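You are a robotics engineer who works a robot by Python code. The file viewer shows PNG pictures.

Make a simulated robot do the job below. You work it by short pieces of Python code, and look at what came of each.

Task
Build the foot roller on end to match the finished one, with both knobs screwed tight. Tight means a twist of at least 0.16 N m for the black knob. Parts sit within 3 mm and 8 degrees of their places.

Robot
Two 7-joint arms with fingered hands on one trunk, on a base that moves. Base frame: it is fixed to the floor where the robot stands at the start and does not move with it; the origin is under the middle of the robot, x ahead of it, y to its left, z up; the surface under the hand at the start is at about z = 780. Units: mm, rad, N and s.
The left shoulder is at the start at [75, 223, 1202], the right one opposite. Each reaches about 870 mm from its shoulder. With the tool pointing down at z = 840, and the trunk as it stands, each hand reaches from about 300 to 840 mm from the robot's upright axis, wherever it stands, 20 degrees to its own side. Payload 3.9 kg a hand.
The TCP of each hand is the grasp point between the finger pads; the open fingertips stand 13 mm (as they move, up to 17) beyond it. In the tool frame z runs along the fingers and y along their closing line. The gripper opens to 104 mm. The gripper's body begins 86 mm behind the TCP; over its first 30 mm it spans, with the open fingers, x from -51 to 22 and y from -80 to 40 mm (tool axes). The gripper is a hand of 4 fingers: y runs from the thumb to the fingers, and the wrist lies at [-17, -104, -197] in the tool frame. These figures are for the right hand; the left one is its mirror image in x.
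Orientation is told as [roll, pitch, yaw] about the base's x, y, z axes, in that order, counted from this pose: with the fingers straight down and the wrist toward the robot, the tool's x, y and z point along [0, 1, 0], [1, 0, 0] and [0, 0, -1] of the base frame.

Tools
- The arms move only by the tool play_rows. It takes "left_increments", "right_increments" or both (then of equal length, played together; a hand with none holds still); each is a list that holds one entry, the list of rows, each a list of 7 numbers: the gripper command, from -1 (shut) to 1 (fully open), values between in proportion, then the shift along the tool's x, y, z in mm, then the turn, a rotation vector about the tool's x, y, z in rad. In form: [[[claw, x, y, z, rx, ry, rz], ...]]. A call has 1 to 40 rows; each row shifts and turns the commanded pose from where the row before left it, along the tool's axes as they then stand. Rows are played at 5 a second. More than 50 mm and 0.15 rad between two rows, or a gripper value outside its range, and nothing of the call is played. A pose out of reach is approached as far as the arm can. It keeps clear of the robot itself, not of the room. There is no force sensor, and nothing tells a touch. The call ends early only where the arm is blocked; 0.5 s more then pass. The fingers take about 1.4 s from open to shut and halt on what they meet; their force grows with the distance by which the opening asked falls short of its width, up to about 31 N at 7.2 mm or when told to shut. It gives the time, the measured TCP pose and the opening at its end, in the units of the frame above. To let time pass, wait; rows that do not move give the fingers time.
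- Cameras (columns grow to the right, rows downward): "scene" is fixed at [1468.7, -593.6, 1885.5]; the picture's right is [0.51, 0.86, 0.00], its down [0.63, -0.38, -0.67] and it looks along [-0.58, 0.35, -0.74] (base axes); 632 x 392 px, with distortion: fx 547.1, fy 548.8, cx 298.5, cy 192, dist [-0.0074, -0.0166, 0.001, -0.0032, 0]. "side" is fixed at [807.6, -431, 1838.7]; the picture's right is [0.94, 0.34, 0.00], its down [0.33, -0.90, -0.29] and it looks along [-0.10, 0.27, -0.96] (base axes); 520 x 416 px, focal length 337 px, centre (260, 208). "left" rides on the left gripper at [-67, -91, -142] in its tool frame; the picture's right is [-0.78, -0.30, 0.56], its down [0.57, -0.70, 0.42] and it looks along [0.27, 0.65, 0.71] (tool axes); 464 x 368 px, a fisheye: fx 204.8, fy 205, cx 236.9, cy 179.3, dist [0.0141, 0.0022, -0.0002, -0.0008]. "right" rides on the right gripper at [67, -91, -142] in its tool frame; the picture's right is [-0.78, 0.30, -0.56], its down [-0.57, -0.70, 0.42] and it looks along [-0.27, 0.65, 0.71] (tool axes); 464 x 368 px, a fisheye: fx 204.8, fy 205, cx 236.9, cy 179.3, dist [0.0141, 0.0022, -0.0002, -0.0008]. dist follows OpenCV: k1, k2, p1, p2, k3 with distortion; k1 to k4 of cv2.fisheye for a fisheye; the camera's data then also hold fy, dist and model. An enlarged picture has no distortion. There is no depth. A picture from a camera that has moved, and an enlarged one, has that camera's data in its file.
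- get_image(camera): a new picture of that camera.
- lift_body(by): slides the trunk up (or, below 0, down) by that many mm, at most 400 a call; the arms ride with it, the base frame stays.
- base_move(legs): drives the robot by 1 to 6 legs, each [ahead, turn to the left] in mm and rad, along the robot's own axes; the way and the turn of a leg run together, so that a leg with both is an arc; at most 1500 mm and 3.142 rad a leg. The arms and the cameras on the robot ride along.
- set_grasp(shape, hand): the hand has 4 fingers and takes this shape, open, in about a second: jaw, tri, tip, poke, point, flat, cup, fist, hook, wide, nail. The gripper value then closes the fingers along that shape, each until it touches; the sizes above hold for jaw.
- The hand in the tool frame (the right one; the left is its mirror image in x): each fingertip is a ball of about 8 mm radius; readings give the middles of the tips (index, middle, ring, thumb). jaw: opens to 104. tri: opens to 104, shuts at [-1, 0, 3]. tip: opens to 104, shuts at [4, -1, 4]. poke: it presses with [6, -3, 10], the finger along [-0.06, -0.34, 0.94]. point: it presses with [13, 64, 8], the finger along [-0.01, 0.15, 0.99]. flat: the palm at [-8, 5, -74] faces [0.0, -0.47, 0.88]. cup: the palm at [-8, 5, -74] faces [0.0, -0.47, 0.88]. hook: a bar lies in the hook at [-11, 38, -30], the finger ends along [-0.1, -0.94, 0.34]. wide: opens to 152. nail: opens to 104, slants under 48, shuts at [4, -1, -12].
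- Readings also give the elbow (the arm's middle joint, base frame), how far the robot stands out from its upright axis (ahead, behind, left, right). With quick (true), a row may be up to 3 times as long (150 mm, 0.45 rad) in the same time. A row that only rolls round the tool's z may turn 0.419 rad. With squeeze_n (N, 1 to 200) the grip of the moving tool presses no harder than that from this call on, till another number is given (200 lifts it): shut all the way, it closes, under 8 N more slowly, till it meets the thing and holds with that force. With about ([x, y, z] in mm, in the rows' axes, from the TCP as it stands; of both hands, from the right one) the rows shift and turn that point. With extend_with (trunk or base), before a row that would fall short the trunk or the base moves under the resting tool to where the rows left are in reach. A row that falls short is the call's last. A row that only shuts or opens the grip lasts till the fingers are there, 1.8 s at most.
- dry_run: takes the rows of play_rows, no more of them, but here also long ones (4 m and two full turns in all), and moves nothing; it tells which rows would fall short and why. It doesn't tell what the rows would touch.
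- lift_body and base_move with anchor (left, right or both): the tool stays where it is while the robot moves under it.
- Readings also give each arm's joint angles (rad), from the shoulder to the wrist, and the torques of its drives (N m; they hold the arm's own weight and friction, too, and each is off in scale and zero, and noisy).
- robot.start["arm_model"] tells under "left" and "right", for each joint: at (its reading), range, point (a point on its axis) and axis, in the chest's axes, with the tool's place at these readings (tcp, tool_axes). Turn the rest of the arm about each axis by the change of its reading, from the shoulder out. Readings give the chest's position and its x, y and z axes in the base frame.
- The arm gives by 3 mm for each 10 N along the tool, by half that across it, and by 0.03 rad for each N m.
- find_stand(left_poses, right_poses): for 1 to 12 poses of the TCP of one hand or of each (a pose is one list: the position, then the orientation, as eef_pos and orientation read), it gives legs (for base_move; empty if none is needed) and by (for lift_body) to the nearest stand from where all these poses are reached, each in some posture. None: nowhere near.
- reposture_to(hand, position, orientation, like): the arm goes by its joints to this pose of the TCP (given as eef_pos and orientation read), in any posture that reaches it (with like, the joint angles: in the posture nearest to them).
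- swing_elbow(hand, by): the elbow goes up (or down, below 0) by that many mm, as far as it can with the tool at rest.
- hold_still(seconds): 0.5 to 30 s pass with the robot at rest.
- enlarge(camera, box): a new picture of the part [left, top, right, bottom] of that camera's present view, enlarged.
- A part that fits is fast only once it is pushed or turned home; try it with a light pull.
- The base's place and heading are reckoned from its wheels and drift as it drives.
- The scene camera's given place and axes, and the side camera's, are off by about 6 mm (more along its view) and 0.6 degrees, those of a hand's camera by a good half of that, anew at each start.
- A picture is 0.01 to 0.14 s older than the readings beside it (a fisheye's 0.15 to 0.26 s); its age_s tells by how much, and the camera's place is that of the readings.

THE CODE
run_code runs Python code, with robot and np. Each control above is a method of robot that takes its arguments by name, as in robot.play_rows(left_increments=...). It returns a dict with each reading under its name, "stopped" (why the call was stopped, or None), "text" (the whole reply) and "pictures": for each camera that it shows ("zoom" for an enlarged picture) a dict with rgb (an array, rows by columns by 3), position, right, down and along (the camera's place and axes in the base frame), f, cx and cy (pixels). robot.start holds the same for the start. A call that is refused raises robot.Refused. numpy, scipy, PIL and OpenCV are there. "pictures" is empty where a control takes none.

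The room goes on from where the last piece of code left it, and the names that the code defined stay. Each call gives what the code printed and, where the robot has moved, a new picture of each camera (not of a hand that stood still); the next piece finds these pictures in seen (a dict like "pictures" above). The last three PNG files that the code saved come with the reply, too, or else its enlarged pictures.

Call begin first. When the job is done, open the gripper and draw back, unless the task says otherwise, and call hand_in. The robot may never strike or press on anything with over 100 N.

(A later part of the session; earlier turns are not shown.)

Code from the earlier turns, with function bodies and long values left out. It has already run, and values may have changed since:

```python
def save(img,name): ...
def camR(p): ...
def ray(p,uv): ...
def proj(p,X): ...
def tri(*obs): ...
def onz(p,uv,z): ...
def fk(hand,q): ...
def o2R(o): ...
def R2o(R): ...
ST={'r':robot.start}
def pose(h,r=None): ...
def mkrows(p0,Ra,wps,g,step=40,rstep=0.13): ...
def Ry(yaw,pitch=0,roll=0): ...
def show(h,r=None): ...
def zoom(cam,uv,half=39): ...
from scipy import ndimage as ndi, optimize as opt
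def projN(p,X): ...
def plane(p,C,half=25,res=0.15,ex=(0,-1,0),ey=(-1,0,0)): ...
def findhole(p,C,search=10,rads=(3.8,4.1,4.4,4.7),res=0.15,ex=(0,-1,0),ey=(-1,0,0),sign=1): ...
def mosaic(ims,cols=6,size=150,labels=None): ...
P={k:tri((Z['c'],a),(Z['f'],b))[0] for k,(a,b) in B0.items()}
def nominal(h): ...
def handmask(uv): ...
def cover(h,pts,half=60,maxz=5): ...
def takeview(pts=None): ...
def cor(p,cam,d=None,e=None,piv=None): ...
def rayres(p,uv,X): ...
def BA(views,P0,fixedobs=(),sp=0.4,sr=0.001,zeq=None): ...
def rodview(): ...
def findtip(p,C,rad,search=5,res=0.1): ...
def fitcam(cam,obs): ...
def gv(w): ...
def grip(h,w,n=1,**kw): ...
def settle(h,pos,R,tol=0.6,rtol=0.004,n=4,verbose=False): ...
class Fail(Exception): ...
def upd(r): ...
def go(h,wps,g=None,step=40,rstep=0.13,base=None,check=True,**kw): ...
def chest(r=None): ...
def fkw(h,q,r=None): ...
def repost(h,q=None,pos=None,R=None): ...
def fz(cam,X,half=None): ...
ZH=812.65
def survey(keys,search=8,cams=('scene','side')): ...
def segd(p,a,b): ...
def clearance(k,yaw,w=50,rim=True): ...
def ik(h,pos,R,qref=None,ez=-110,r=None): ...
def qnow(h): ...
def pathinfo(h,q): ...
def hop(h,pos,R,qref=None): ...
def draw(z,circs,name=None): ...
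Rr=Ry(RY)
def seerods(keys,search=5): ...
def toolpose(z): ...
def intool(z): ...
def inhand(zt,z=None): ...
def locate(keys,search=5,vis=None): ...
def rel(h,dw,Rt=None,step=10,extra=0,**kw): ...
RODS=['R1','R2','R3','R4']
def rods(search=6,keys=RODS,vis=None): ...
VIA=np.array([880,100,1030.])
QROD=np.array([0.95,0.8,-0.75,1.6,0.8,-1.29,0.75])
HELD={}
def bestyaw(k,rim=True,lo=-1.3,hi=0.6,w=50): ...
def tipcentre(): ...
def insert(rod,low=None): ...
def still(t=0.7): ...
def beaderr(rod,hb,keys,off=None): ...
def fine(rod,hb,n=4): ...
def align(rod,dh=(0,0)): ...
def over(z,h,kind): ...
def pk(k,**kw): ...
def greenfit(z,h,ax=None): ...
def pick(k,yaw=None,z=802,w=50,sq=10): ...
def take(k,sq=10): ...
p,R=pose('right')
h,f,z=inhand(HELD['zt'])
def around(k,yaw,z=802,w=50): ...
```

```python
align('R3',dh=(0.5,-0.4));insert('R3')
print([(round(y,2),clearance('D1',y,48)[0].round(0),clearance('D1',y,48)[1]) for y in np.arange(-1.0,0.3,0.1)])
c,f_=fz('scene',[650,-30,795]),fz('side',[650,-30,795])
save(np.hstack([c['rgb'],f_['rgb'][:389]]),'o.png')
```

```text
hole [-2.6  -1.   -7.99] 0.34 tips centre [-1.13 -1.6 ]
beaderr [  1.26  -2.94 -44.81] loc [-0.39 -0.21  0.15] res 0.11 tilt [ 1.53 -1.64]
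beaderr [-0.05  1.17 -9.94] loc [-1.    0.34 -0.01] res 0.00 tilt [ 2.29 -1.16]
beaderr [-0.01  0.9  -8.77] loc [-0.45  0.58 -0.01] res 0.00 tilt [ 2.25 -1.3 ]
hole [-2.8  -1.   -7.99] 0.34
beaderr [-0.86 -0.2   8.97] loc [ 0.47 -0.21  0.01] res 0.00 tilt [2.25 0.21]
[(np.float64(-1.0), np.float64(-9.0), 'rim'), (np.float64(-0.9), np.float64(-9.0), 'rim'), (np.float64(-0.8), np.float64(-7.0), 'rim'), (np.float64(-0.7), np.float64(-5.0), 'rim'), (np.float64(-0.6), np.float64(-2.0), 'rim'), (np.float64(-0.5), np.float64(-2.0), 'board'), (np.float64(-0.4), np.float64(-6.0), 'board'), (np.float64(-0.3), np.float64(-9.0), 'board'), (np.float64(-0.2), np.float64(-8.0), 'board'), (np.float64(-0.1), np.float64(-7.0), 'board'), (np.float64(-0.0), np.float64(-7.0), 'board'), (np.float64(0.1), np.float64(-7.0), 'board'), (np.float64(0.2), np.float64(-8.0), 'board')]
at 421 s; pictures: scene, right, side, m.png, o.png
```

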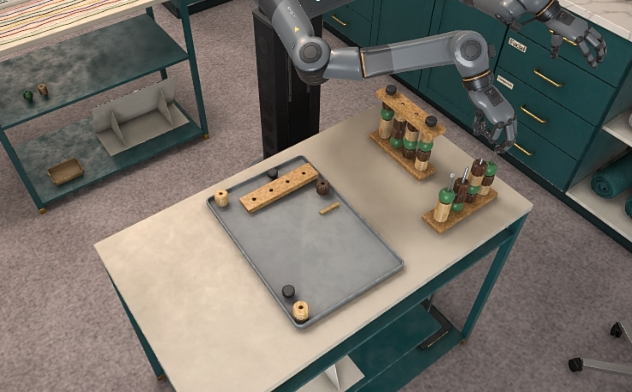

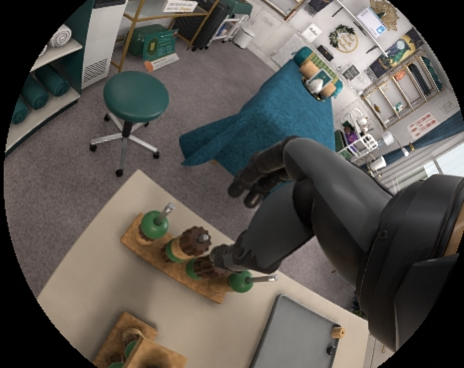

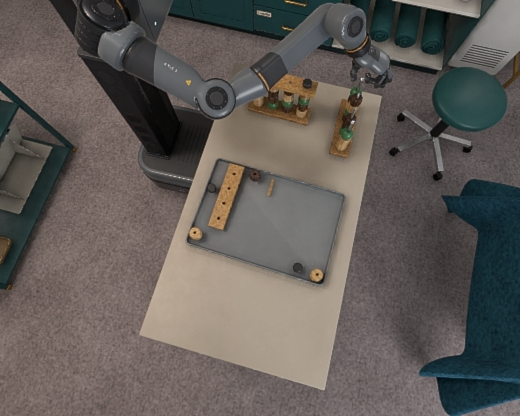

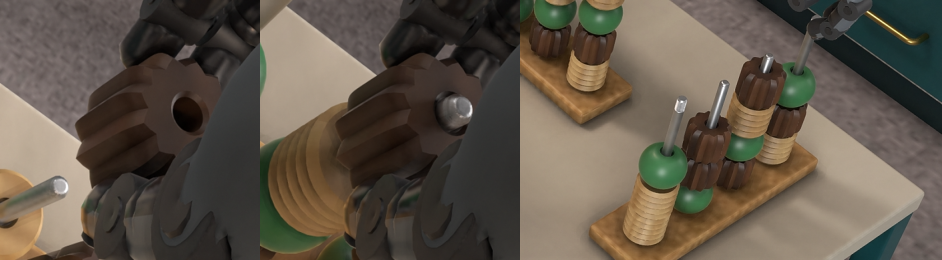

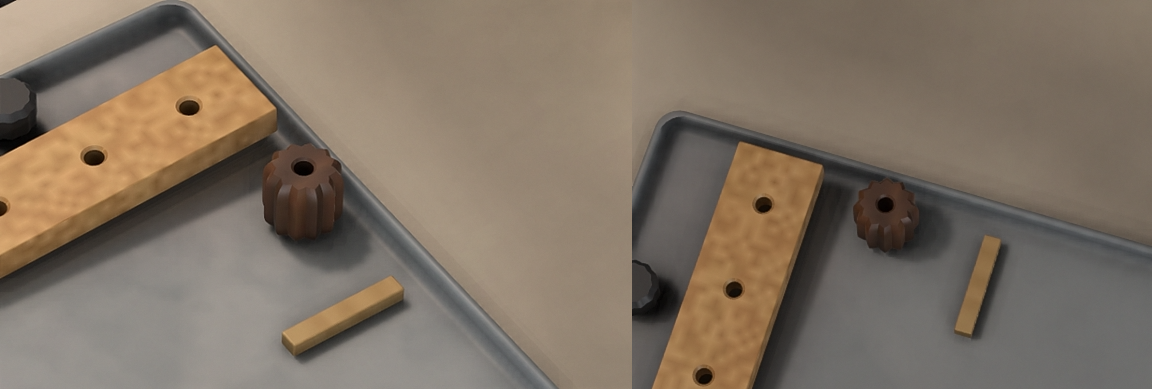

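```python
pk('D1',yaw=-0.95,z=810,w=48)
save(np.hstack([HELD['zo']['rgb'],HELD['z0']['rgb'],over(HELD['z1'],HELD['h'],'D')]),'o.png')
```

```text
above [-0.95 -1.62 -0.8 ]
at bead [ 1.68  1.94 -0.04] 0.31
at bead [ 0.55  0.27 -0.91] 0.32
rods shift [-0.26  0.07  0.12] res [0.6 0.4 0.4 0.2 0.1 0.3 0.2]
hole [-1.   -1.1  -1.74] 0.32 [-0.9  -0.9  -1.74] 0.33 w 26.5 [[8.7, 20.9, 4.5], [-10.1, 20.2, 4.9], [-30.2, -3.7, -64.8], [0.0, -25.5, 3.3]]
[ 0.12 -1.51]
at 434 s; pictures: scene, right, side, o.png
```

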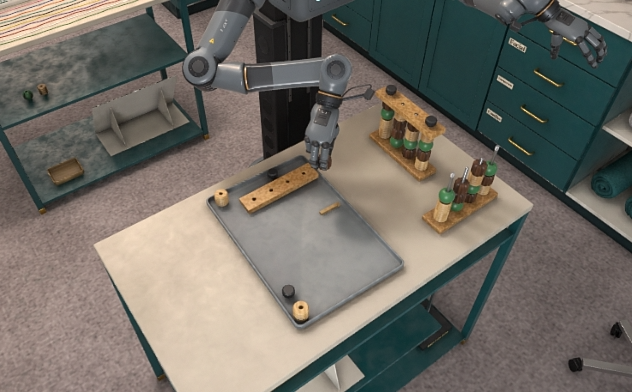

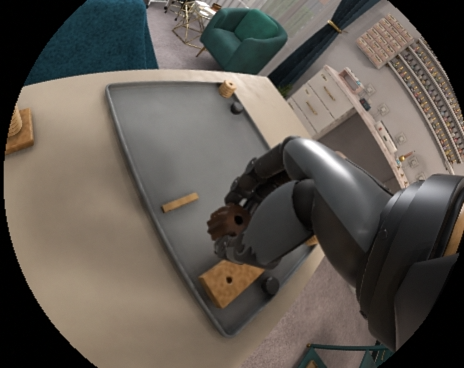

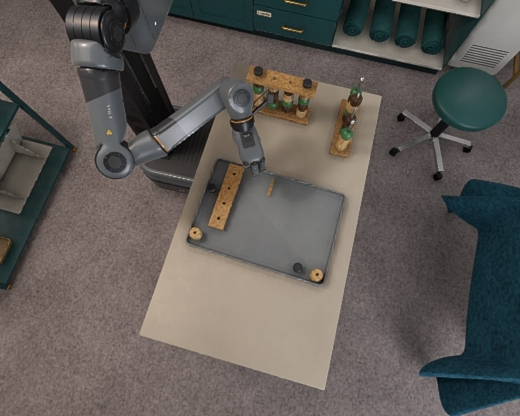

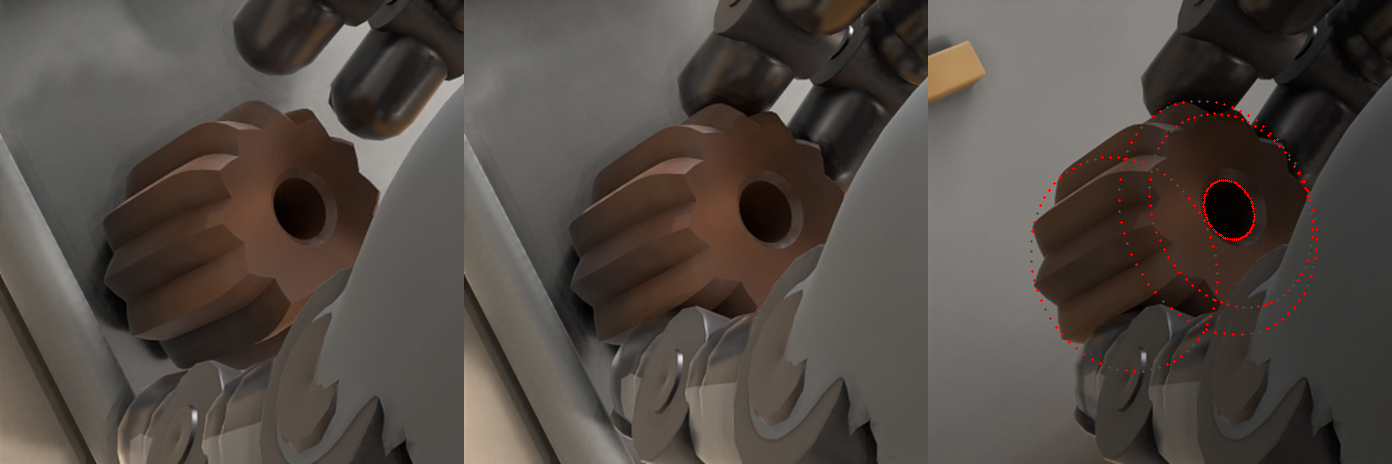

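```python
align('R1');insert('R1',low=932)
pk('L1',yaw=-0.9,z=810,w=48)
save(np.hstack([HELD['zo']['rgb'],over(HELD['z1'],HELD['h'],'D')]),'o.png')
```

```text
hole [-0.8  -0.9  -1.74] 0.36 tips centre [ 0.12 -1.51]
beaderr [  0.5   -0.16 -45.68] loc [ 0.24  0.43 -0.1 ] res 0.08 tilt [4.61 2.83]
beaderr [ 0.93  0.61 -9.83] loc [-0.09  1.04  0.  ] res 0.06 tilt [-1.26 -3.65]
beaderr [-0.57  0.23 -8.79] loc [0.43 0.04 0.01] res 0.06 tilt [-0.76 -2.95]
hole [-0.8  -0.9  -1.74] 0.36
beaderr [-0.39 -0.48  9.18] loc [0.27 0.08 0.14] res 0.12 tilt [-0.49 -3.13]
above [-0.55 -0.7  -0.9 ]
at bead [-0.49  1.27  0.37] 0.19
at bead [-0.56  1.35  0.26] 0.19
at bead [-0.41  0.19 -0.44] 0.2
rods shift [-0.27  0.1   0.17] res [0.6 0.3 0.2 0.1 0.1 0.3 0.3]
hole [-1.6  -0.8  -2.17] 0.18 [-1.5  -0.7  -2.17] 0.27 w 23.1 [[9.5, 19.5, 5.2], [-11.3, 20.0, 3.7], [-29.9, -6.0, -63.4], [-0.6, -24.1, 3.6]]
[-1.4  -0.95]
at 462 s; pictures: scene, right, side, m.png, o.png
```

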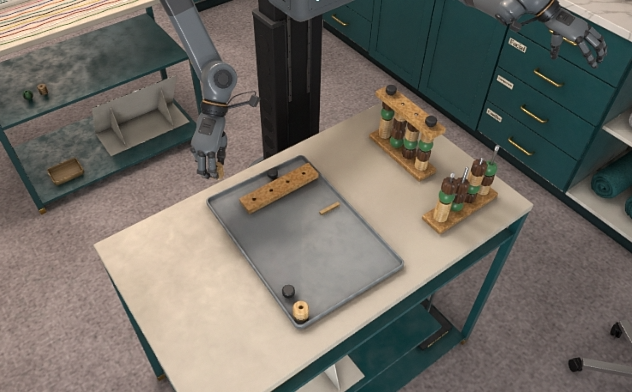

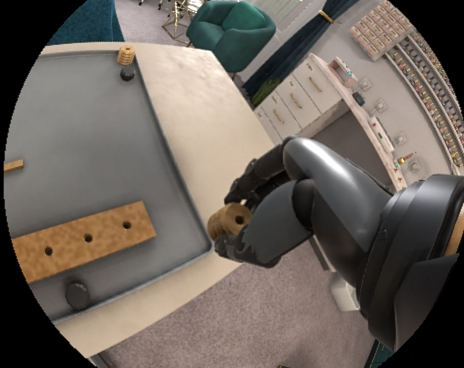

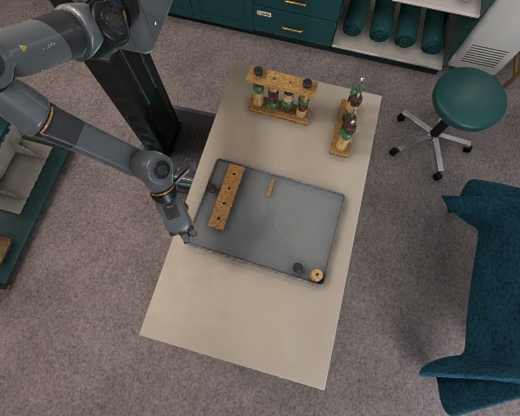

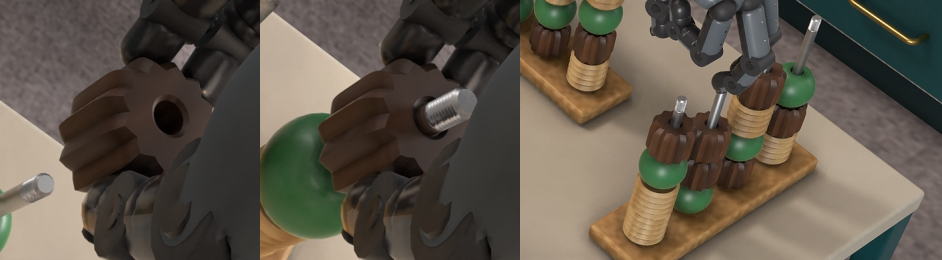

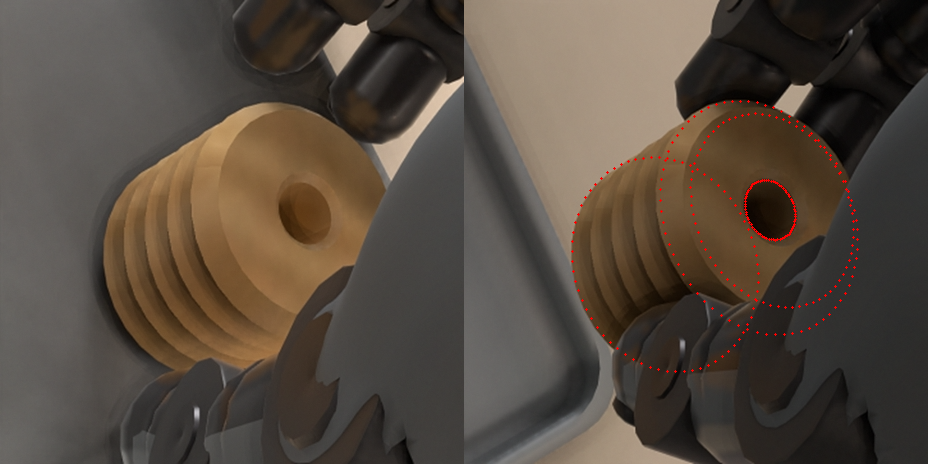

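```python
show('right');q,e=ik('right',[720,-200,940],Ry(-0.3));pa=pathinfo('right',q);print(pa[::2])
assert pa[:,2].min()>885
hop('right',[720,-200,940],Ry(-0.3))
align('R2');insert('R2')
c,A=chest()
for dz in(0,-60,-100,-140):
    rr={'chest position':c+[0,0,dz],'chest axes':A.T}
    for yaw,pitch in((-0.7,0),(-0.5,0)):
        q,e=ik('right',P['L6']+[0,0,-3],Ry(yaw),r=rr);print(dz,yaw,q,round(e,1),fkw('right',q,rr)[2][3],clearance('L6',yaw,48,False))
```

```text
right t 462.4 pos [541.6, -283.8, 911.1] ori [0.001, 0.005, -0.898] w 23.1 elbow [238.5, -228.3, 1375.1] q [0.627, 2.286, -1.667, 2.346, 0.314, -0.648, 2.25] chestz 1221.8
[[ 540.76 -283.42  910.99]
 [ 631.47 -204.64  898.55]
 [ 699.02 -124.43  906.32]
 [ 742.43  -85.9   932.98]
 [ 755.96 -114.23  953.79]
 [ 720.06 -200.05  939.95]]
hole [-1.5  -0.6  -2.17] 0.3 tips centre [-1.08 -1.75]
beaderr [  0.92  -0.1  -45.6 ] loc [0.37 0.21 0.16] res 0.18 tilt [3.88 5.58]
beaderr [ 0.35  0.61 -8.41] loc [ 0.06  0.52 -0.03] res 0.06 tilt [-2.01  0.56]
hole [-1.1  -0.7  -2.17] 0.31
beaderr [-0.71 -0.54  7.89] loc [ 0.12 -0.16 -0.07] res 0.10 tilt [-1.21  0.71]
0 -0.7 [ 1.07  0.74 -1.83  0.36  1.56 -0.52  1.01] 13.5 [ 521.33  -87.24 1129.33] (np.float64(9.819561011687838), 'K2')
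0 -0.5 [ 1.04  0.77 -1.62  0.36  1.57 -0.47  0.66] 13.1 [ 517.69  -95.33 1129.2 ] (np.float64(0.8388764885834021), 'K2')
-60 -0.7 [ 1.05  0.81 -1.22  0.42  1.11 -0.75  0.87] 0.0 [ 521.59 -100.75 1086.39] (np.float64(9.819561011687838), 'K2')
-60 -0.5 [ 1.    0.83 -1.    0.44  1.11 -0.71  0.56] 0.0 [ 515.64 -110.5  1083.49] (np.float64(0.8388764885834021), 'K2')
-100 -0.7 [ 0.94  0.86 -0.76  0.61  0.76 -0.93  0.85] 0.0 [ 506.8  -125.29 1042.47] (np.float64(9.819561011687838), 'K2')
-100 -0.5 [ 0.9   0.87 -0.64  0.63  0.82 -0.88  0.57] 0.0 [ 500.88 -132.54 1039.08] (np.float64(0.8388764885834021), 'K2')
-140 -0.7 [ 0.92  0.88 -0.6   0.7   0.66 -1.05  0.81] 0.0 [ 502.97 -133.54 1006.33] (np.float64(9.819561011687838), 'K2')
-140 -0.5 [ 0.89  0.89 -0.49  0.72  0.72 -1.    0.54] 0.0 [ 497.34 -139.81 1002.68] (np.float64(0.8388764885834021), 'K2')
at 479 s; pictures: scene, right, side, m.png
```

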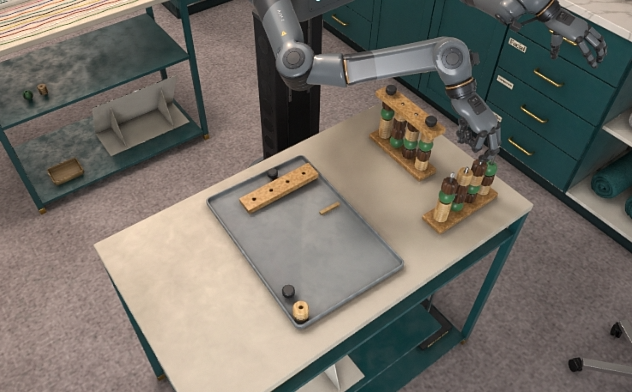

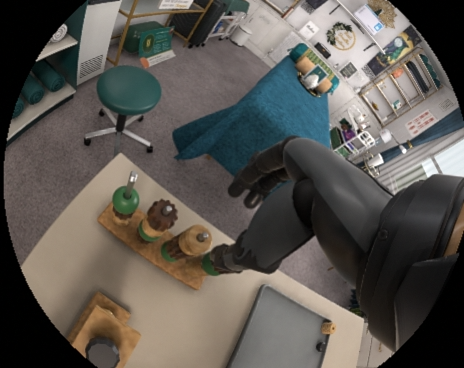

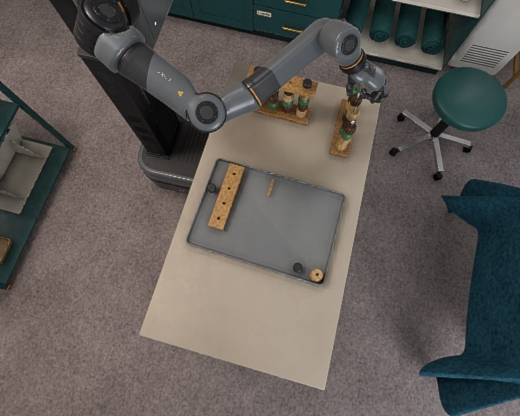

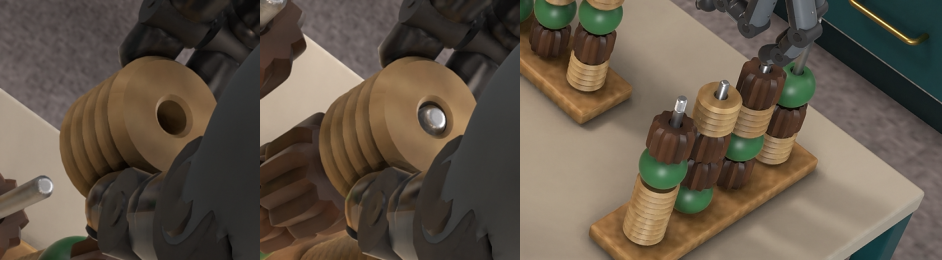

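```python
p,R=pose('right');go('right',[(VIA,Rr)])
hop('right',[820,-200,1050],Ry(-0.5))
r=upd(robot.lift_body(by=-140));still(1.0);show('right');show('left')
pk('L6',yaw=-0.75,z=810,w=48)
save(np.hstack([HELD['zo']['rgb'],over(HELD['z1'],HELD['h'],'D')]),'o.png');show('right')
```

```text
right t 485.4 pos [819.7, -199.8, 909.6] ori [-0.002, 0.002, -0.503] w 49.9 elbow [411.3, -182.8, 937.9] q [0.442, 0.888, 0.019, 1.663, 0.494, -1.588, 0.705] chestz 1082.8
left t 485.4 pos [777.0, 685.7, 884.0] ori [0.338, -0.349, 0.169] w 104.0 elbow [303.3, 666.1, 902.9] q [0.354, 0.805, -0.265, 1.826, 0.119, -1.169, 0.534] chestz 1082.8
above [ 0.51 -1.14 -0.4 ]
at bead [-2.57  0.76 -1.98] 0.24
at bead [-0.65  0.33 -0.5 ] 0.24
rods shift [-0.24  0.12  0.21] res [0.3 0.6 0.3 0.3 0.2 0.3 0.3]
hole [-2.4   0.2  -2.25] 0.24 [-2.4   0.2  -2.25] 0.29 w 26.9 [[9.9, 20.1, 3.7], [-11.0, 20.3, 4.2], [-29.8, -4.1, -63.8], [0.2, -24.0, 2.6]]
[-0.75 -0.67]
right t 496.5 pos [934.9, -277.4, 911.4] ori [0.002, -0.002, -0.747] w 26.9 elbow [516.7, -128.5, 1041.9] q [1.033, 0.89, -0.431, 0.733, 0.543, -1.257, 0.75] chestz 1083.6
at 497 s; pictures: scene, right, left, side, o.png
```

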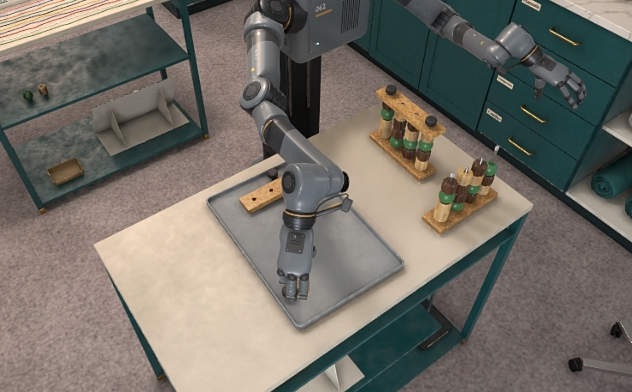

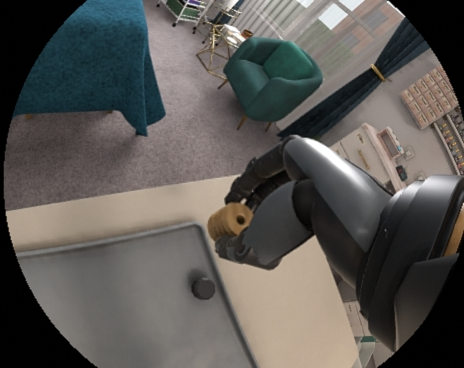

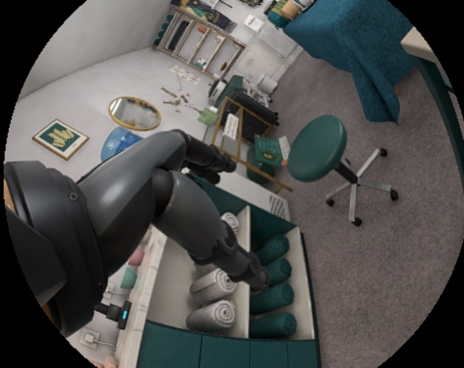

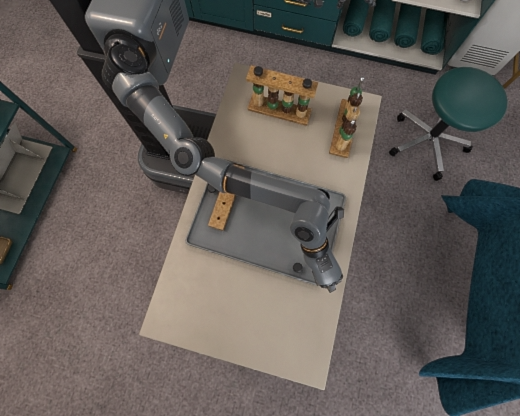

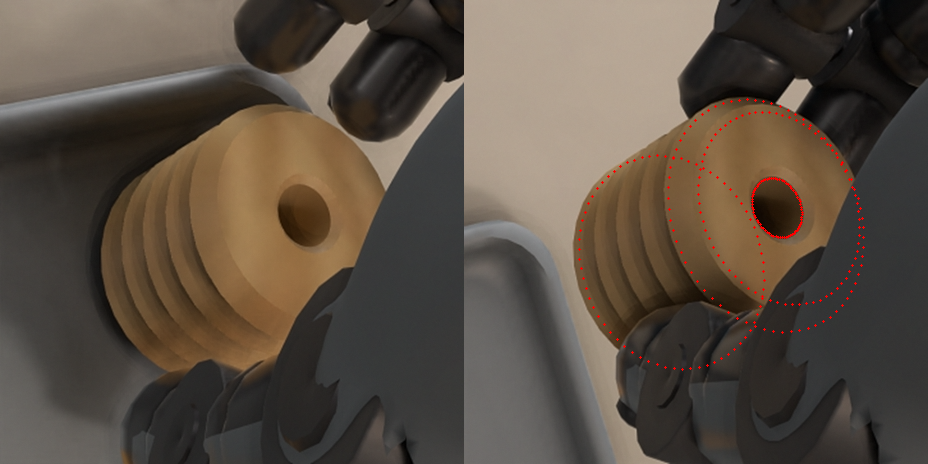

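```python
hop('right',[820,-200,915],Ry(-0.5))
r=upd(robot.lift_body(by=140));still(1.0)
align('R4',dh=(0.6,-0.3));insert('R4',low=933)
```

```text
hole [-1.8   0.1  -2.25] 0.29 tips centre [-0.75 -0.67]
beaderr [ -2.16  -1.26 -45.62] loc [ 0.25 -0.64  0.01] res 0.00 tilt [-3.59 -3.78]
beaderr [ 1.44 -0.13 -7.54] loc [ 0.12 -0.32  0.  ] res 0.00 tilt [-1.  4.]
beaderr [ 0.43  0.27 -5.79] loc [ 0.12 -0.32  0.  ] res 0.00 tilt [-1.  4.]
hole [-1.7   0.1  -2.25] 0.29
beaderr [-0.22 -0.02  7.98] loc [ 0.12 -0.32  0.  ] res 0.00 tilt [-1.  4.]
at 517 s; pictures: scene, right, left, side, m.png
```

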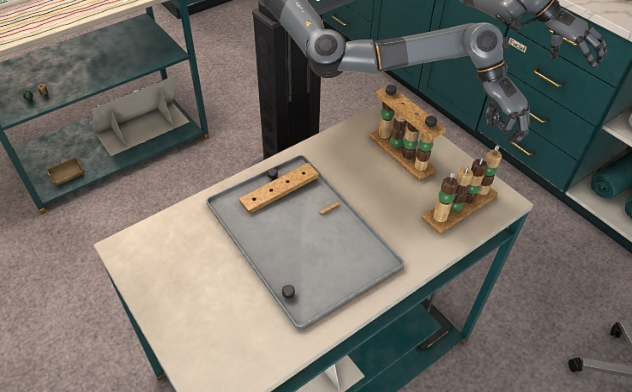

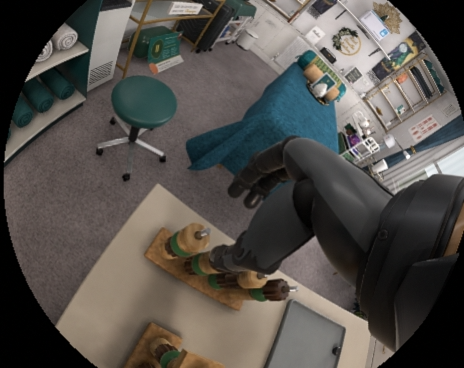

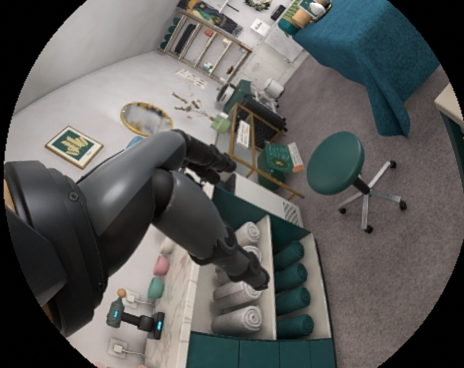

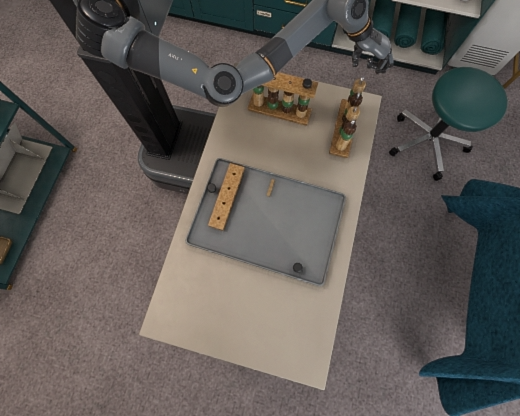

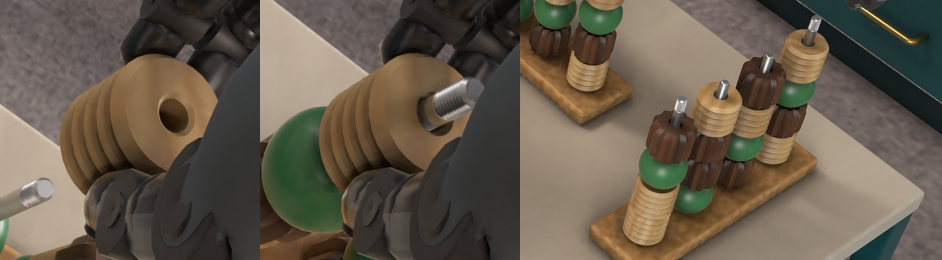

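```python
p,R=pose('right');go('right',[([p[0],p[1],1020],R),(VIA,Rr)])
hop('right',[600,-190,880],Ry(-0.5));still(0.8)
q=cor(nominal('right'),'right')
zk=cor(zoom('right',proj(q,P['K1']),36),'right')
a=fz('scene',[717,242,950],52);b=fz('scene',P['R2']+[0,25,-40],56);c=fz('scene',P['K1'],52);d_=fz('scene',P['K2'],52)
save(np.vstack([np.hstack([a['rgb'],b['rgb']]),np.hstack([c['rgb'],d_['rgb']])]),'m.png');save(zk['rgb'],'o.png')
```

```text
at 523 s; pictures: scene, right, side, m.png, o.png
```

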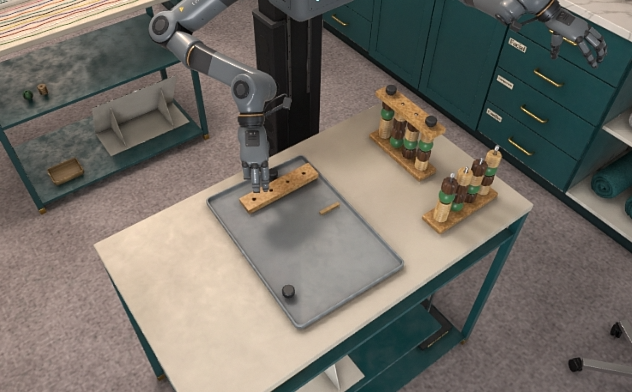

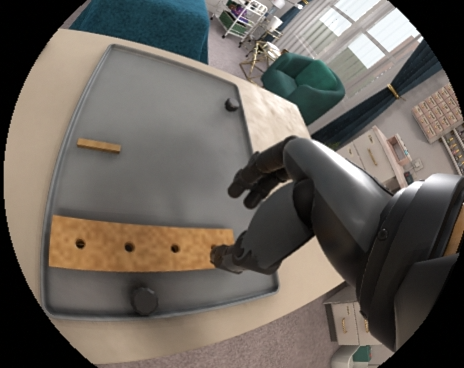

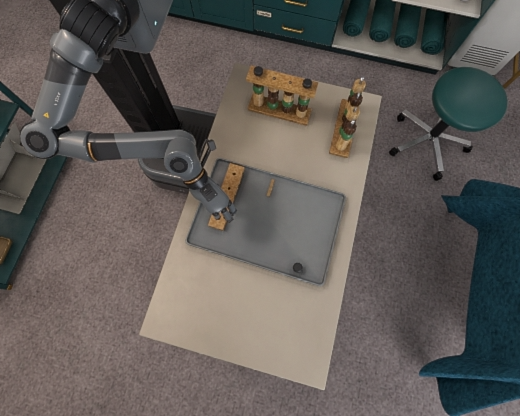

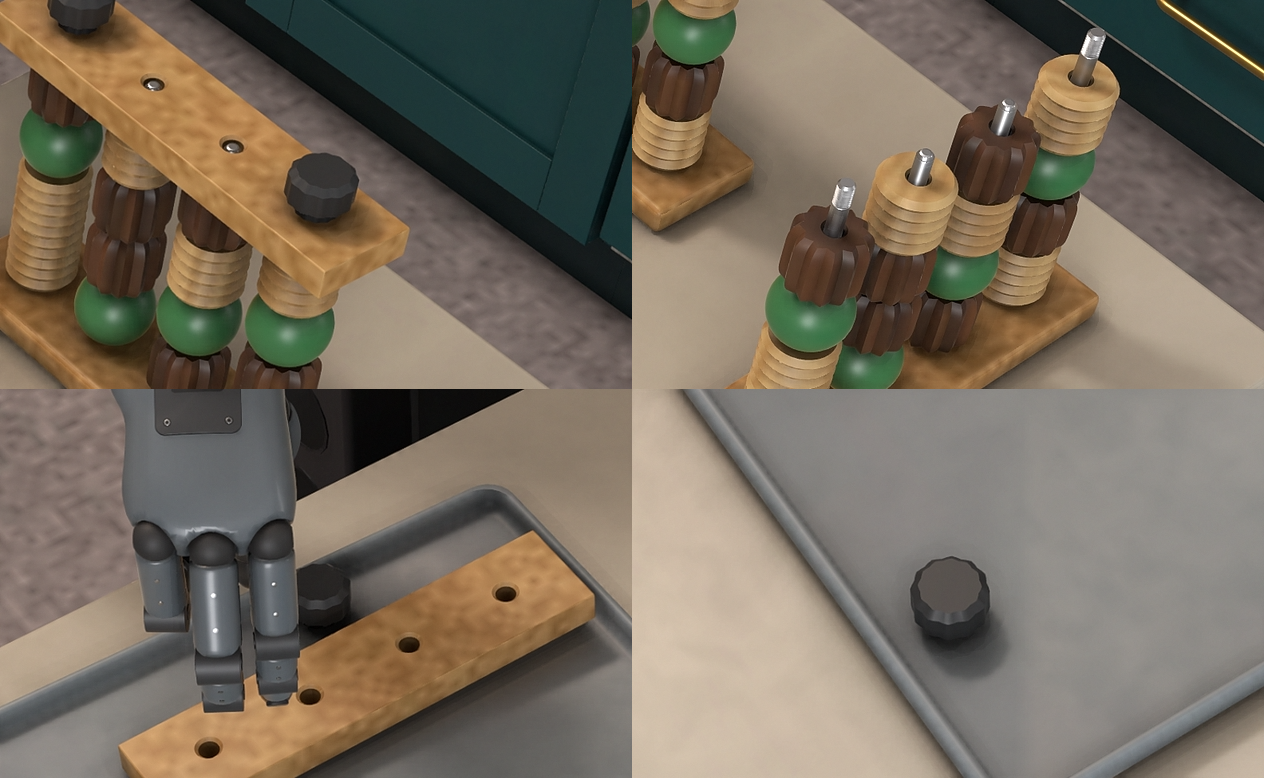

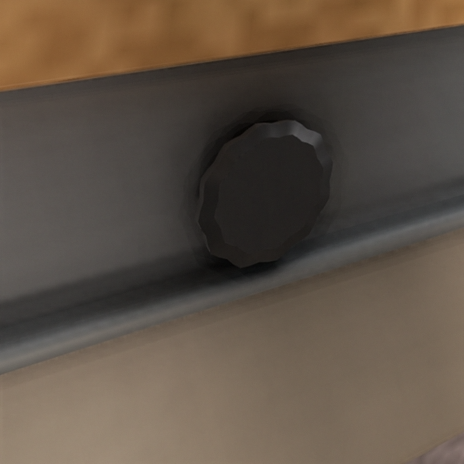

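```python
HS=['H1','H2','H3','H4']
u=P['H4']-P['H1'];u/=np.linalg.norm(u);print(u)
Rb=o2R([np.arcsin(u[2]),0,np.arctan2(-u[0],u[1])]);print(Rb[:,0])
grip('right',68)
r=upd(robot.lift_body(by=-50));still(0.8);show('right')
Tb=P['H2']+Rb@[1.0,1.0,0];Tb[2]=799.0
q,e=ik('right',Tb+[0,0,70],Rb);print(q,pathinfo('right',q)[::2])
```

```text
[-0.04  1.    0.05]
[-0.04  1.    0.05]
right t 525.7 pos [599.3, -191.5, 830.8] ori [-0.001, 0.001, -0.499] w 67.6 elbow [154.2, -217.6, 1025.2] q [-0.599, 0.881, 0.136, 2.272, 0.311, -1.169, 1.007] chestz 1175.2
[-0.7   0.88  0.38  2.37  0.83 -1.03  0.35] [[ 599.91 -190.4   831.  ]
 [ 596.32 -185.01  836.05]
 [ 593.28 -179.06  842.47]
 [ 590.78 -172.62  850.17]
 [ 588.8  -165.76  859.04]
 [ 587.31 -158.51  869.  ]]
at 526 s; pictures: scene, right, left, side
```

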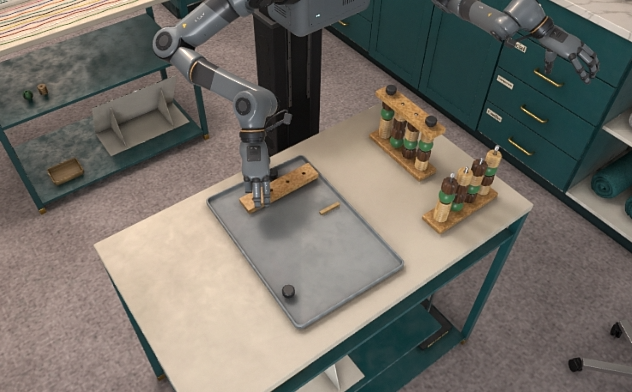

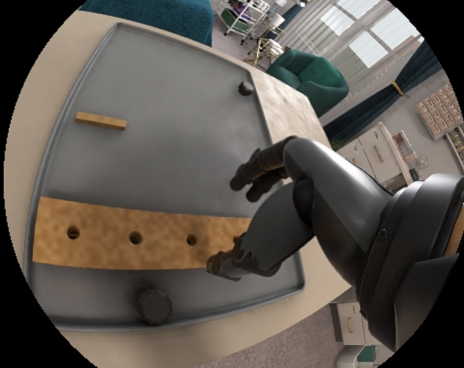

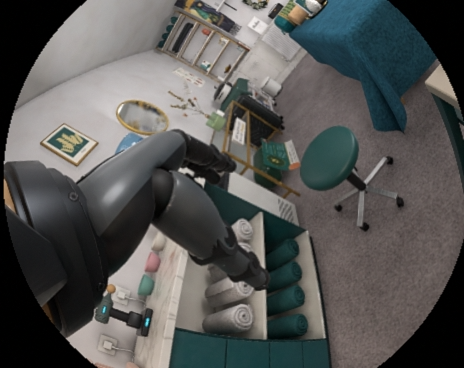

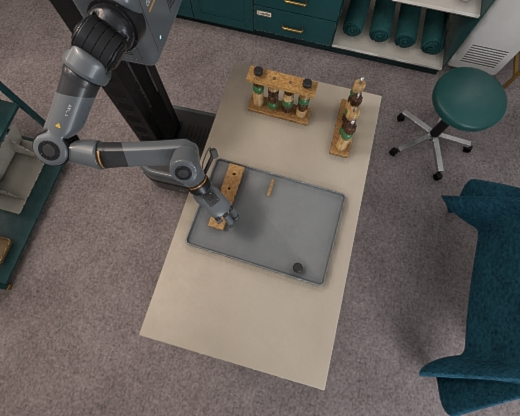

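```python
rel('right',[0,0,45],step=20)
hop('right',Tb+[0,0,70],Rb);still(0.6);show('right')
go('right',[(Tb+[0,0,28],Rb)],step=14);still(0.6);show('right')
go('right',[(Tb+[0,0,22],Rb),(Tb+[0,0,1],Rb)],step=7);still(0.8);show('right')
def boardview(pred,keys=('H2','H3','H4'),search=6):
    out={};vis=[]
    q=intool(cor(nominal('right'),'right'))
    for k in keys:
        z=cor(zoom('right',proj(q,pred[k]),36),'right')
        f=findhole(intool(z),pred[k],search=search,rads=(4.4,),res=0.1,ex=(1,0,0),ey=(0,1,0)); out[k]=f['X']; vis.append(f['vis']); print(k,f['X'],f['X']-pred[k],round(f['score'],2))
    return out,vis,z
p,R=pose('right');pred={k:R.T@(P[k]-p) for k in HS}
o,vis,z=boardview(pred)
zs=fz('side',Tb);zc=fz('scene',Tb)
save(np.hstack([zs['rgb'][:389],zc['rgb']]),'m.png')
```

```text
right t 528.8 pos [585.8, -159.2, 869.0] ori [0.053, -0.001, 0.038] w 67.6 elbow [132.3, -222.4, 1039.8] q [-0.707, 0.887, 0.389, 2.377, 0.838, -1.031, 0.349] chestz 1171.9
right t 530.6 pos [589.2, -157.4, 828.5] ori [0.053, -0.001, 0.038] w 67.6 elbow [136.4, -211.7, 1027.9] q [-0.681, 0.852, 0.272, 2.304, 0.745, -0.955, 0.335] chestz 1171.9
right t 532.9 pos [584.7, -160.4, 799.8] ori [0.052, -0.002, 0.048] w 67.6 elbow [132.1, -204.4, 1022.6] q [-0.677, 0.826, 0.215, 2.25, 0.71, -0.894, 0.3] chestz 1171.9
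H2 [0.35 0.75 1.  ] [-0.4 -0.9  0. ] 0.2
H3 [52.31  0.81  0.96] [-0.4 -1.2  0. ] 0.18
H4 [104.32   0.88   0.92] [-0.2 -1.4  0. ] 0.22
at 533 s; pictures: scene, right, side, m.png
```

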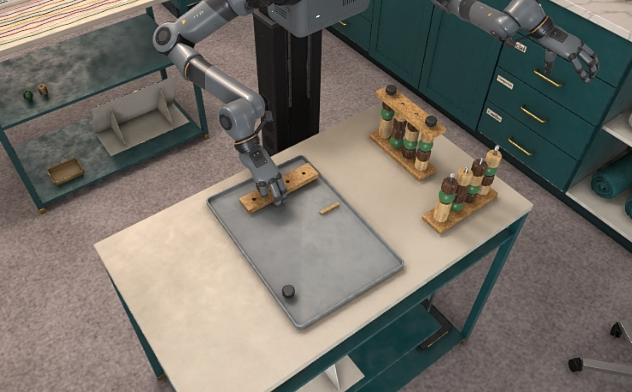

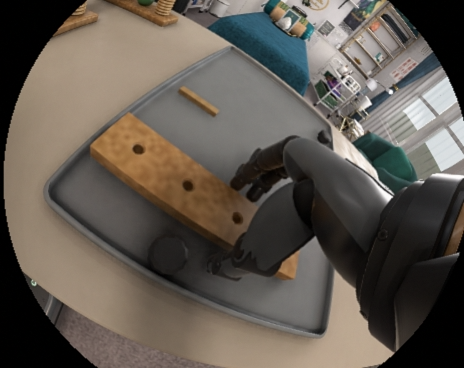

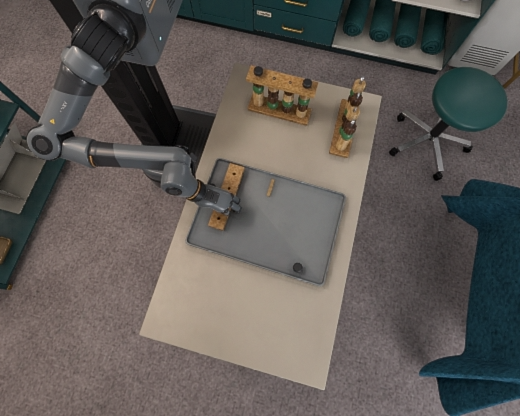

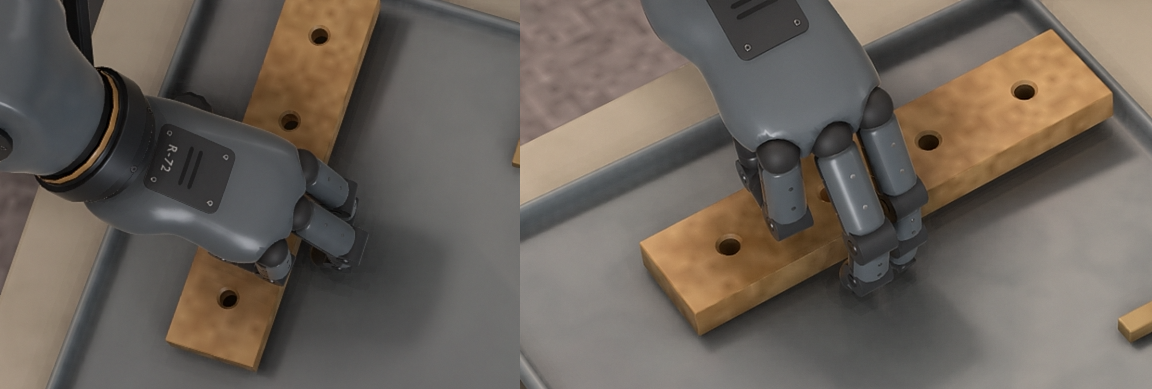

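```python
rel('right',[0.6,0,-1.5]);still(0.6);show('right')
grip('right',0,squeeze_n=22);still(1.5);show('right');print(ST['r']['right_fingertips'])
p,R=pose('right');zz=cor(zoom('right',(228,222),36),'right');p=(p+toolpose(zz)[0])/2
pred={k:R.T@(P[k]-p) for k in HS}
o0,vis,z=boardview(pred)
p,R=pose('right');go('right',[(p+[0,0,5],R),(p+[0,0,12],R),(p+[0,0,40],R)],step=10);still(1.0)
o1,vis,z=boardview(pred);show('right')
zc=fz('scene',Tb+[0,20,30],70);save(zc['rgb'],'m.png')
```

```text
right t 534.4 pos [586.2, -158.6, 797.9] ori [0.053, -0.005, 0.045] w 67.9 elbow [133.1, -205.0, 1019.9] q [-0.67, 0.824, 0.208, 2.243, 0.702, -0.89, 0.3] chestz 1172.0
right t 537.4 pos [586.4, -158.3, 797.7] ori [0.051, 0.0, 0.047] w 42.2 elbow [132.4, -206.7, 1018.7] q [-0.67, 0.826, 0.208, 2.243, 0.705, -0.89, 0.3] chestz 1171.9
[[9.5, 29.9, 4.5], [-11.2, 30.0, 4.6], [-29.9, -4.9, -64.4], [-0.4, -31.5, 2.6]]
H2 [-0.45 -0.47 -1.07] [ 0.8 -0.1  0. ] 0.19
H3 [51.81 -0.68 -1.17] [ 1.1 -0.6  0. ] 0.18
H4 [103.82  -0.96  -1.25] [ 1.3 -1.1  0. ] 0.22
H2 [ 0.25 -0.77 -1.07] [ 1.5 -0.4  0. ] 0.2
H3 [52.41 -1.08 -1.17] [ 1.7 -1.   0. ] 0.2
H4 [103.32  -2.16  -1.25] [ 0.8 -2.3  0. ] 0.25
right t 539.7 pos [586.1, -158.3, 836.6] ori [0.051, 0.001, 0.047] w 41.7 elbow [131.4, -212.3, 1030.0] q [-0.696, 0.86, 0.302, 2.325, 0.773, -0.967, 0.325] chestz 1171.9
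at 540 s; pictures: scene, right, side, m.png
```

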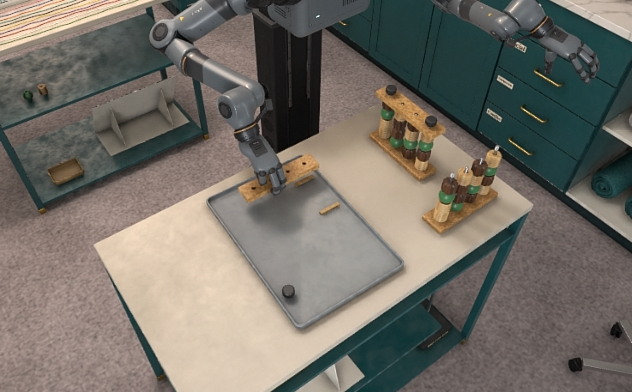

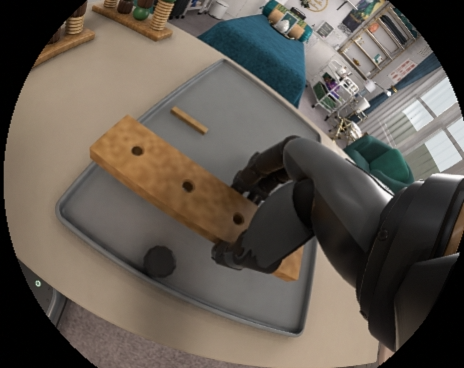

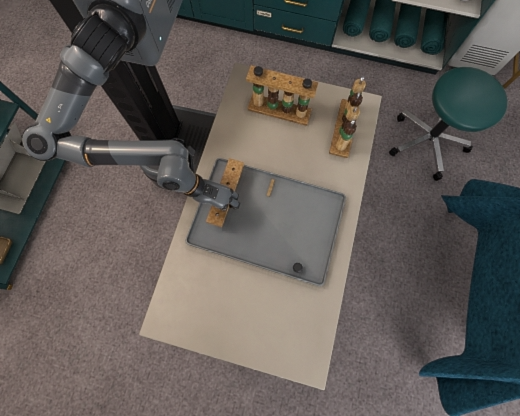

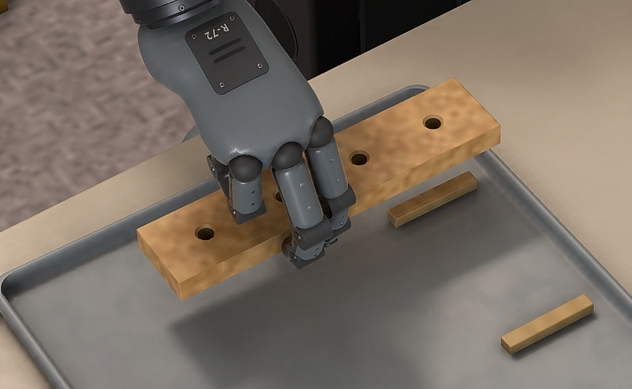

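```python
rel('right',[0,0,40],step=20)
r=upd(robot.lift_body(by=50));still(0.8)
hop('right',[720,-150,1020],Ry(0.08));still(0.5)
rods()
ur=P['R4']-P['R1'];ur[2]=0;ur/=np.linalg.norm(ur);YAW=np.arctan2(-ur[0],ur[1]);print(YAW)
Rt=Ry(YAW)
hop('right',VIA,Rt,QROD);still(0.6)
go('right',[([P['R2'][0],P['R2'][1],1030],Rt),([P['R2'][0],P['R2'][1],1015],Rt)],step=25);still(1.0);show('right')
def boardfit(pred):
    q=intool(cor(nominal('right'),'right'));obs=[]
    for k in('H2','H3','H4'):
        z=cor(zoom('right',proj(q,pred[k]),36),'right')
        f=findhole(intool(z),pred[k],search=6,rads=(4.4,),res=0.1,ex=(1,0,0),ey=(0,1,0)); obs.append((k,intool(z),f['uv'],f['score']))
    def mk(x): 
        d=np.array([1,x[3]/100,x[4]/100]);d/=np.linalg.norm(d); return {k:x[:3]+d*52*(i-1) for i,k in enumerate(HS)}
    s=opt.least_squares(lambda x:np.concatenate([rayres(z,uv,mk(x)[k])[0]/0.12 for k,z,uv,_ in obs]+[[(x[2]+1.07)/0.4]]),np.r_[pred['H2'],0,0])
    print('board',s.x,np.abs(s.fun).max().round(1),[round(o[3],2) for o in obs]); return mk(s.x)
HB=boardfit(pred)
p,R,x,res=locate(['R2','R3','R4']);print(x,res)
for h,k in zip(HS,RODS): print(k,P[k]-(p+R@(HB[h]+[0,0,13.8])))
```

```text
rods shift [-0.44  0.13  0.04] res [0.5 0.2 0.3 0.1 0.4 0.4]
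0.07824634841571691
right t 550.9 pos [883.2, 220.5, 1014.9] ori [-0.003, -0.003, 0.074] w 41.7 elbow [532.8, -36.1, 1122.7] q [1.021, 0.534, -0.791, 1.429, 0.574, -1.395, 0.908] chestz 1223.1
board [ 0.52 -0.61 -0.78  1.1   5.46] 0.8 [np.float64(0.21), np.float64(0.22), np.float64(0.29)]
no tip R2 0.03702544541711103
no tip R3 0.0166466127376097
no tip R4 -0.0049301255266216044
Traceback (most recent call last):
  File "code69", line 19, in <module>
    p,R,x,res=locate(['R2','R3','R4']);print(x,res)
              ~~~~~~^^^^^^^^^^^^^^^^^^
  File "code38", line 8, in locate
    if not obs: raise Fail('no tips')
                ^^^^^^^^^^^^^^^^^^^^^
Fail: no tips
at 551 s; pictures: scene, right, left, side, 1135_zoom.png, 1136_zoom.png, 1137_zoom.png
```

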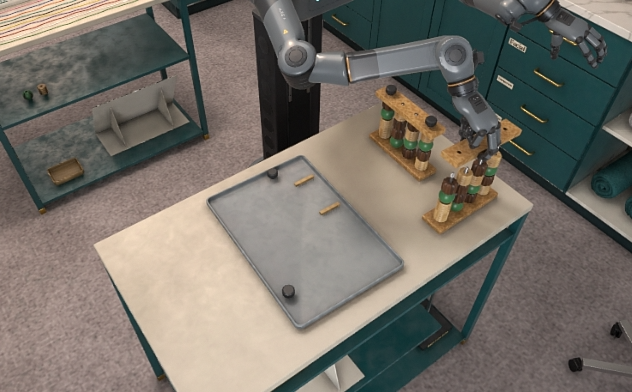

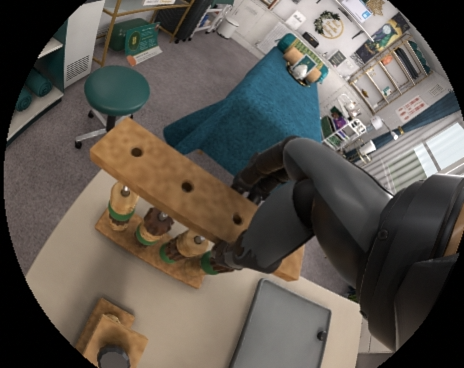

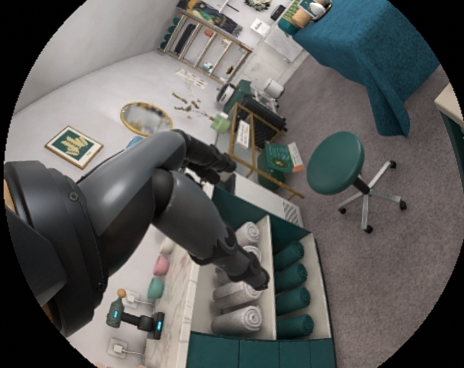

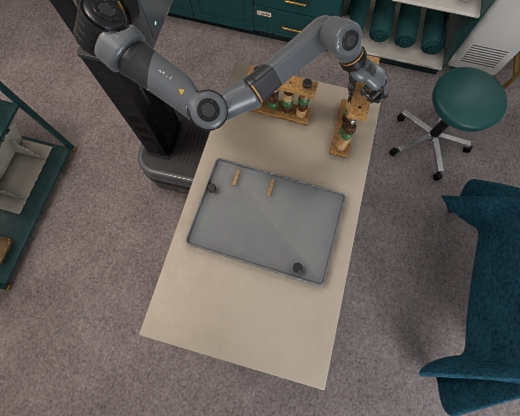

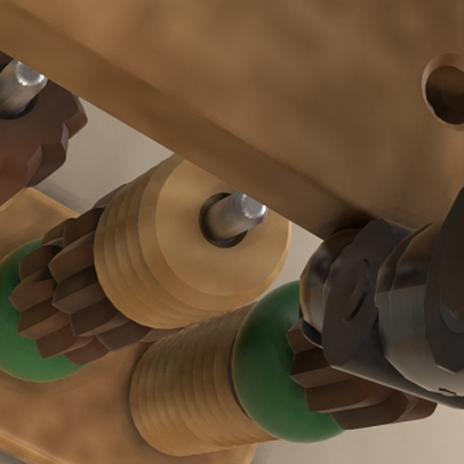

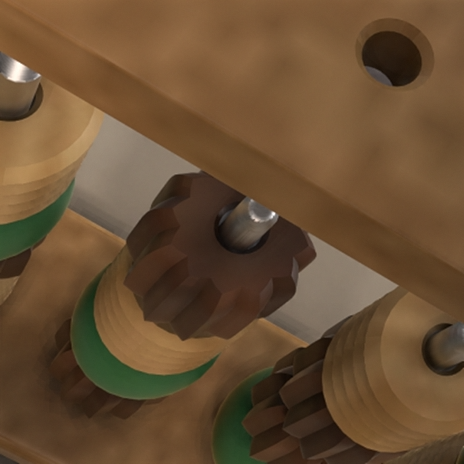

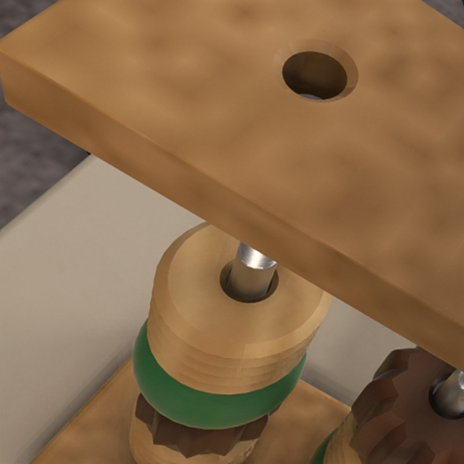

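```python
HB=boardfit(HB)
grip('right',0,squeeze_n=200);still(2.0)
HB=boardfit(HB);still(3.0);HB=boardfit(HB);print(ST['r']['right_fingertips'])
def boardfixed(HB):
    p,R=pose('right');vis=[];lab=[];obs={}
    for cam in('scene','side'):
        z=fz(cam,p+R@(HB['H2']+HB['H3'])/2,56 if cam=='scene' else 48)
        for k in HS:
            f=findhole(z,p+R@HB[k],search=6,rads=(4.4,));vis.append(f['vis']);lab.append('%s %s %.2f'%(cam[:2],k,f['score']))
            if f['score']>0.28: obs.setdefault(k,[]).append((z,f['uv'])); print(cam,k,f['X']-(p+R@HB[k]))
    return obs,mosaic(vis,8,120,lab)
obs,m=boardfixed(HB);save(m,'m.png')
p,R=pose('right')
for k,o in obs.items():
    if len(o)==2: X,rs=tri(*o);print(k,R.T@(X-p),HB[k],rs)
```

```text
board [ 0.42 -0.38 -0.65  0.76  4.95] 1.6 [np.float64(0.21), np.float64(0.2), np.float64(0.25)]
board [ 0.11 -0.27 -0.55 -0.44  5.41] 1.6 [np.float64(0.2), np.float64(0.21), np.float64(0.25)]
board [ 0.64  0.   -0.56  1.15  5.1 ] 1.8 [np.float64(0.21), np.float64(0.2), np.float64(0.26)]
[[8.5, 30.9, 3.3], [-11.1, 28.5, 3.6], [-29.6, -4.2, -63.2], [0.5, -29.5, 3.8]]
scene H1 [-2.4  1.8  0. ]
scene H4 [-0.45  0.3   0.  ]
side H1 [-0.9   1.05  0.  ]
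H1 [-51.38  -1.65  -5.16] [-51.29  -0.6   -3.21] [0.2, 0.2]
at 557 s; pictures: scene, right, side, m.png
```

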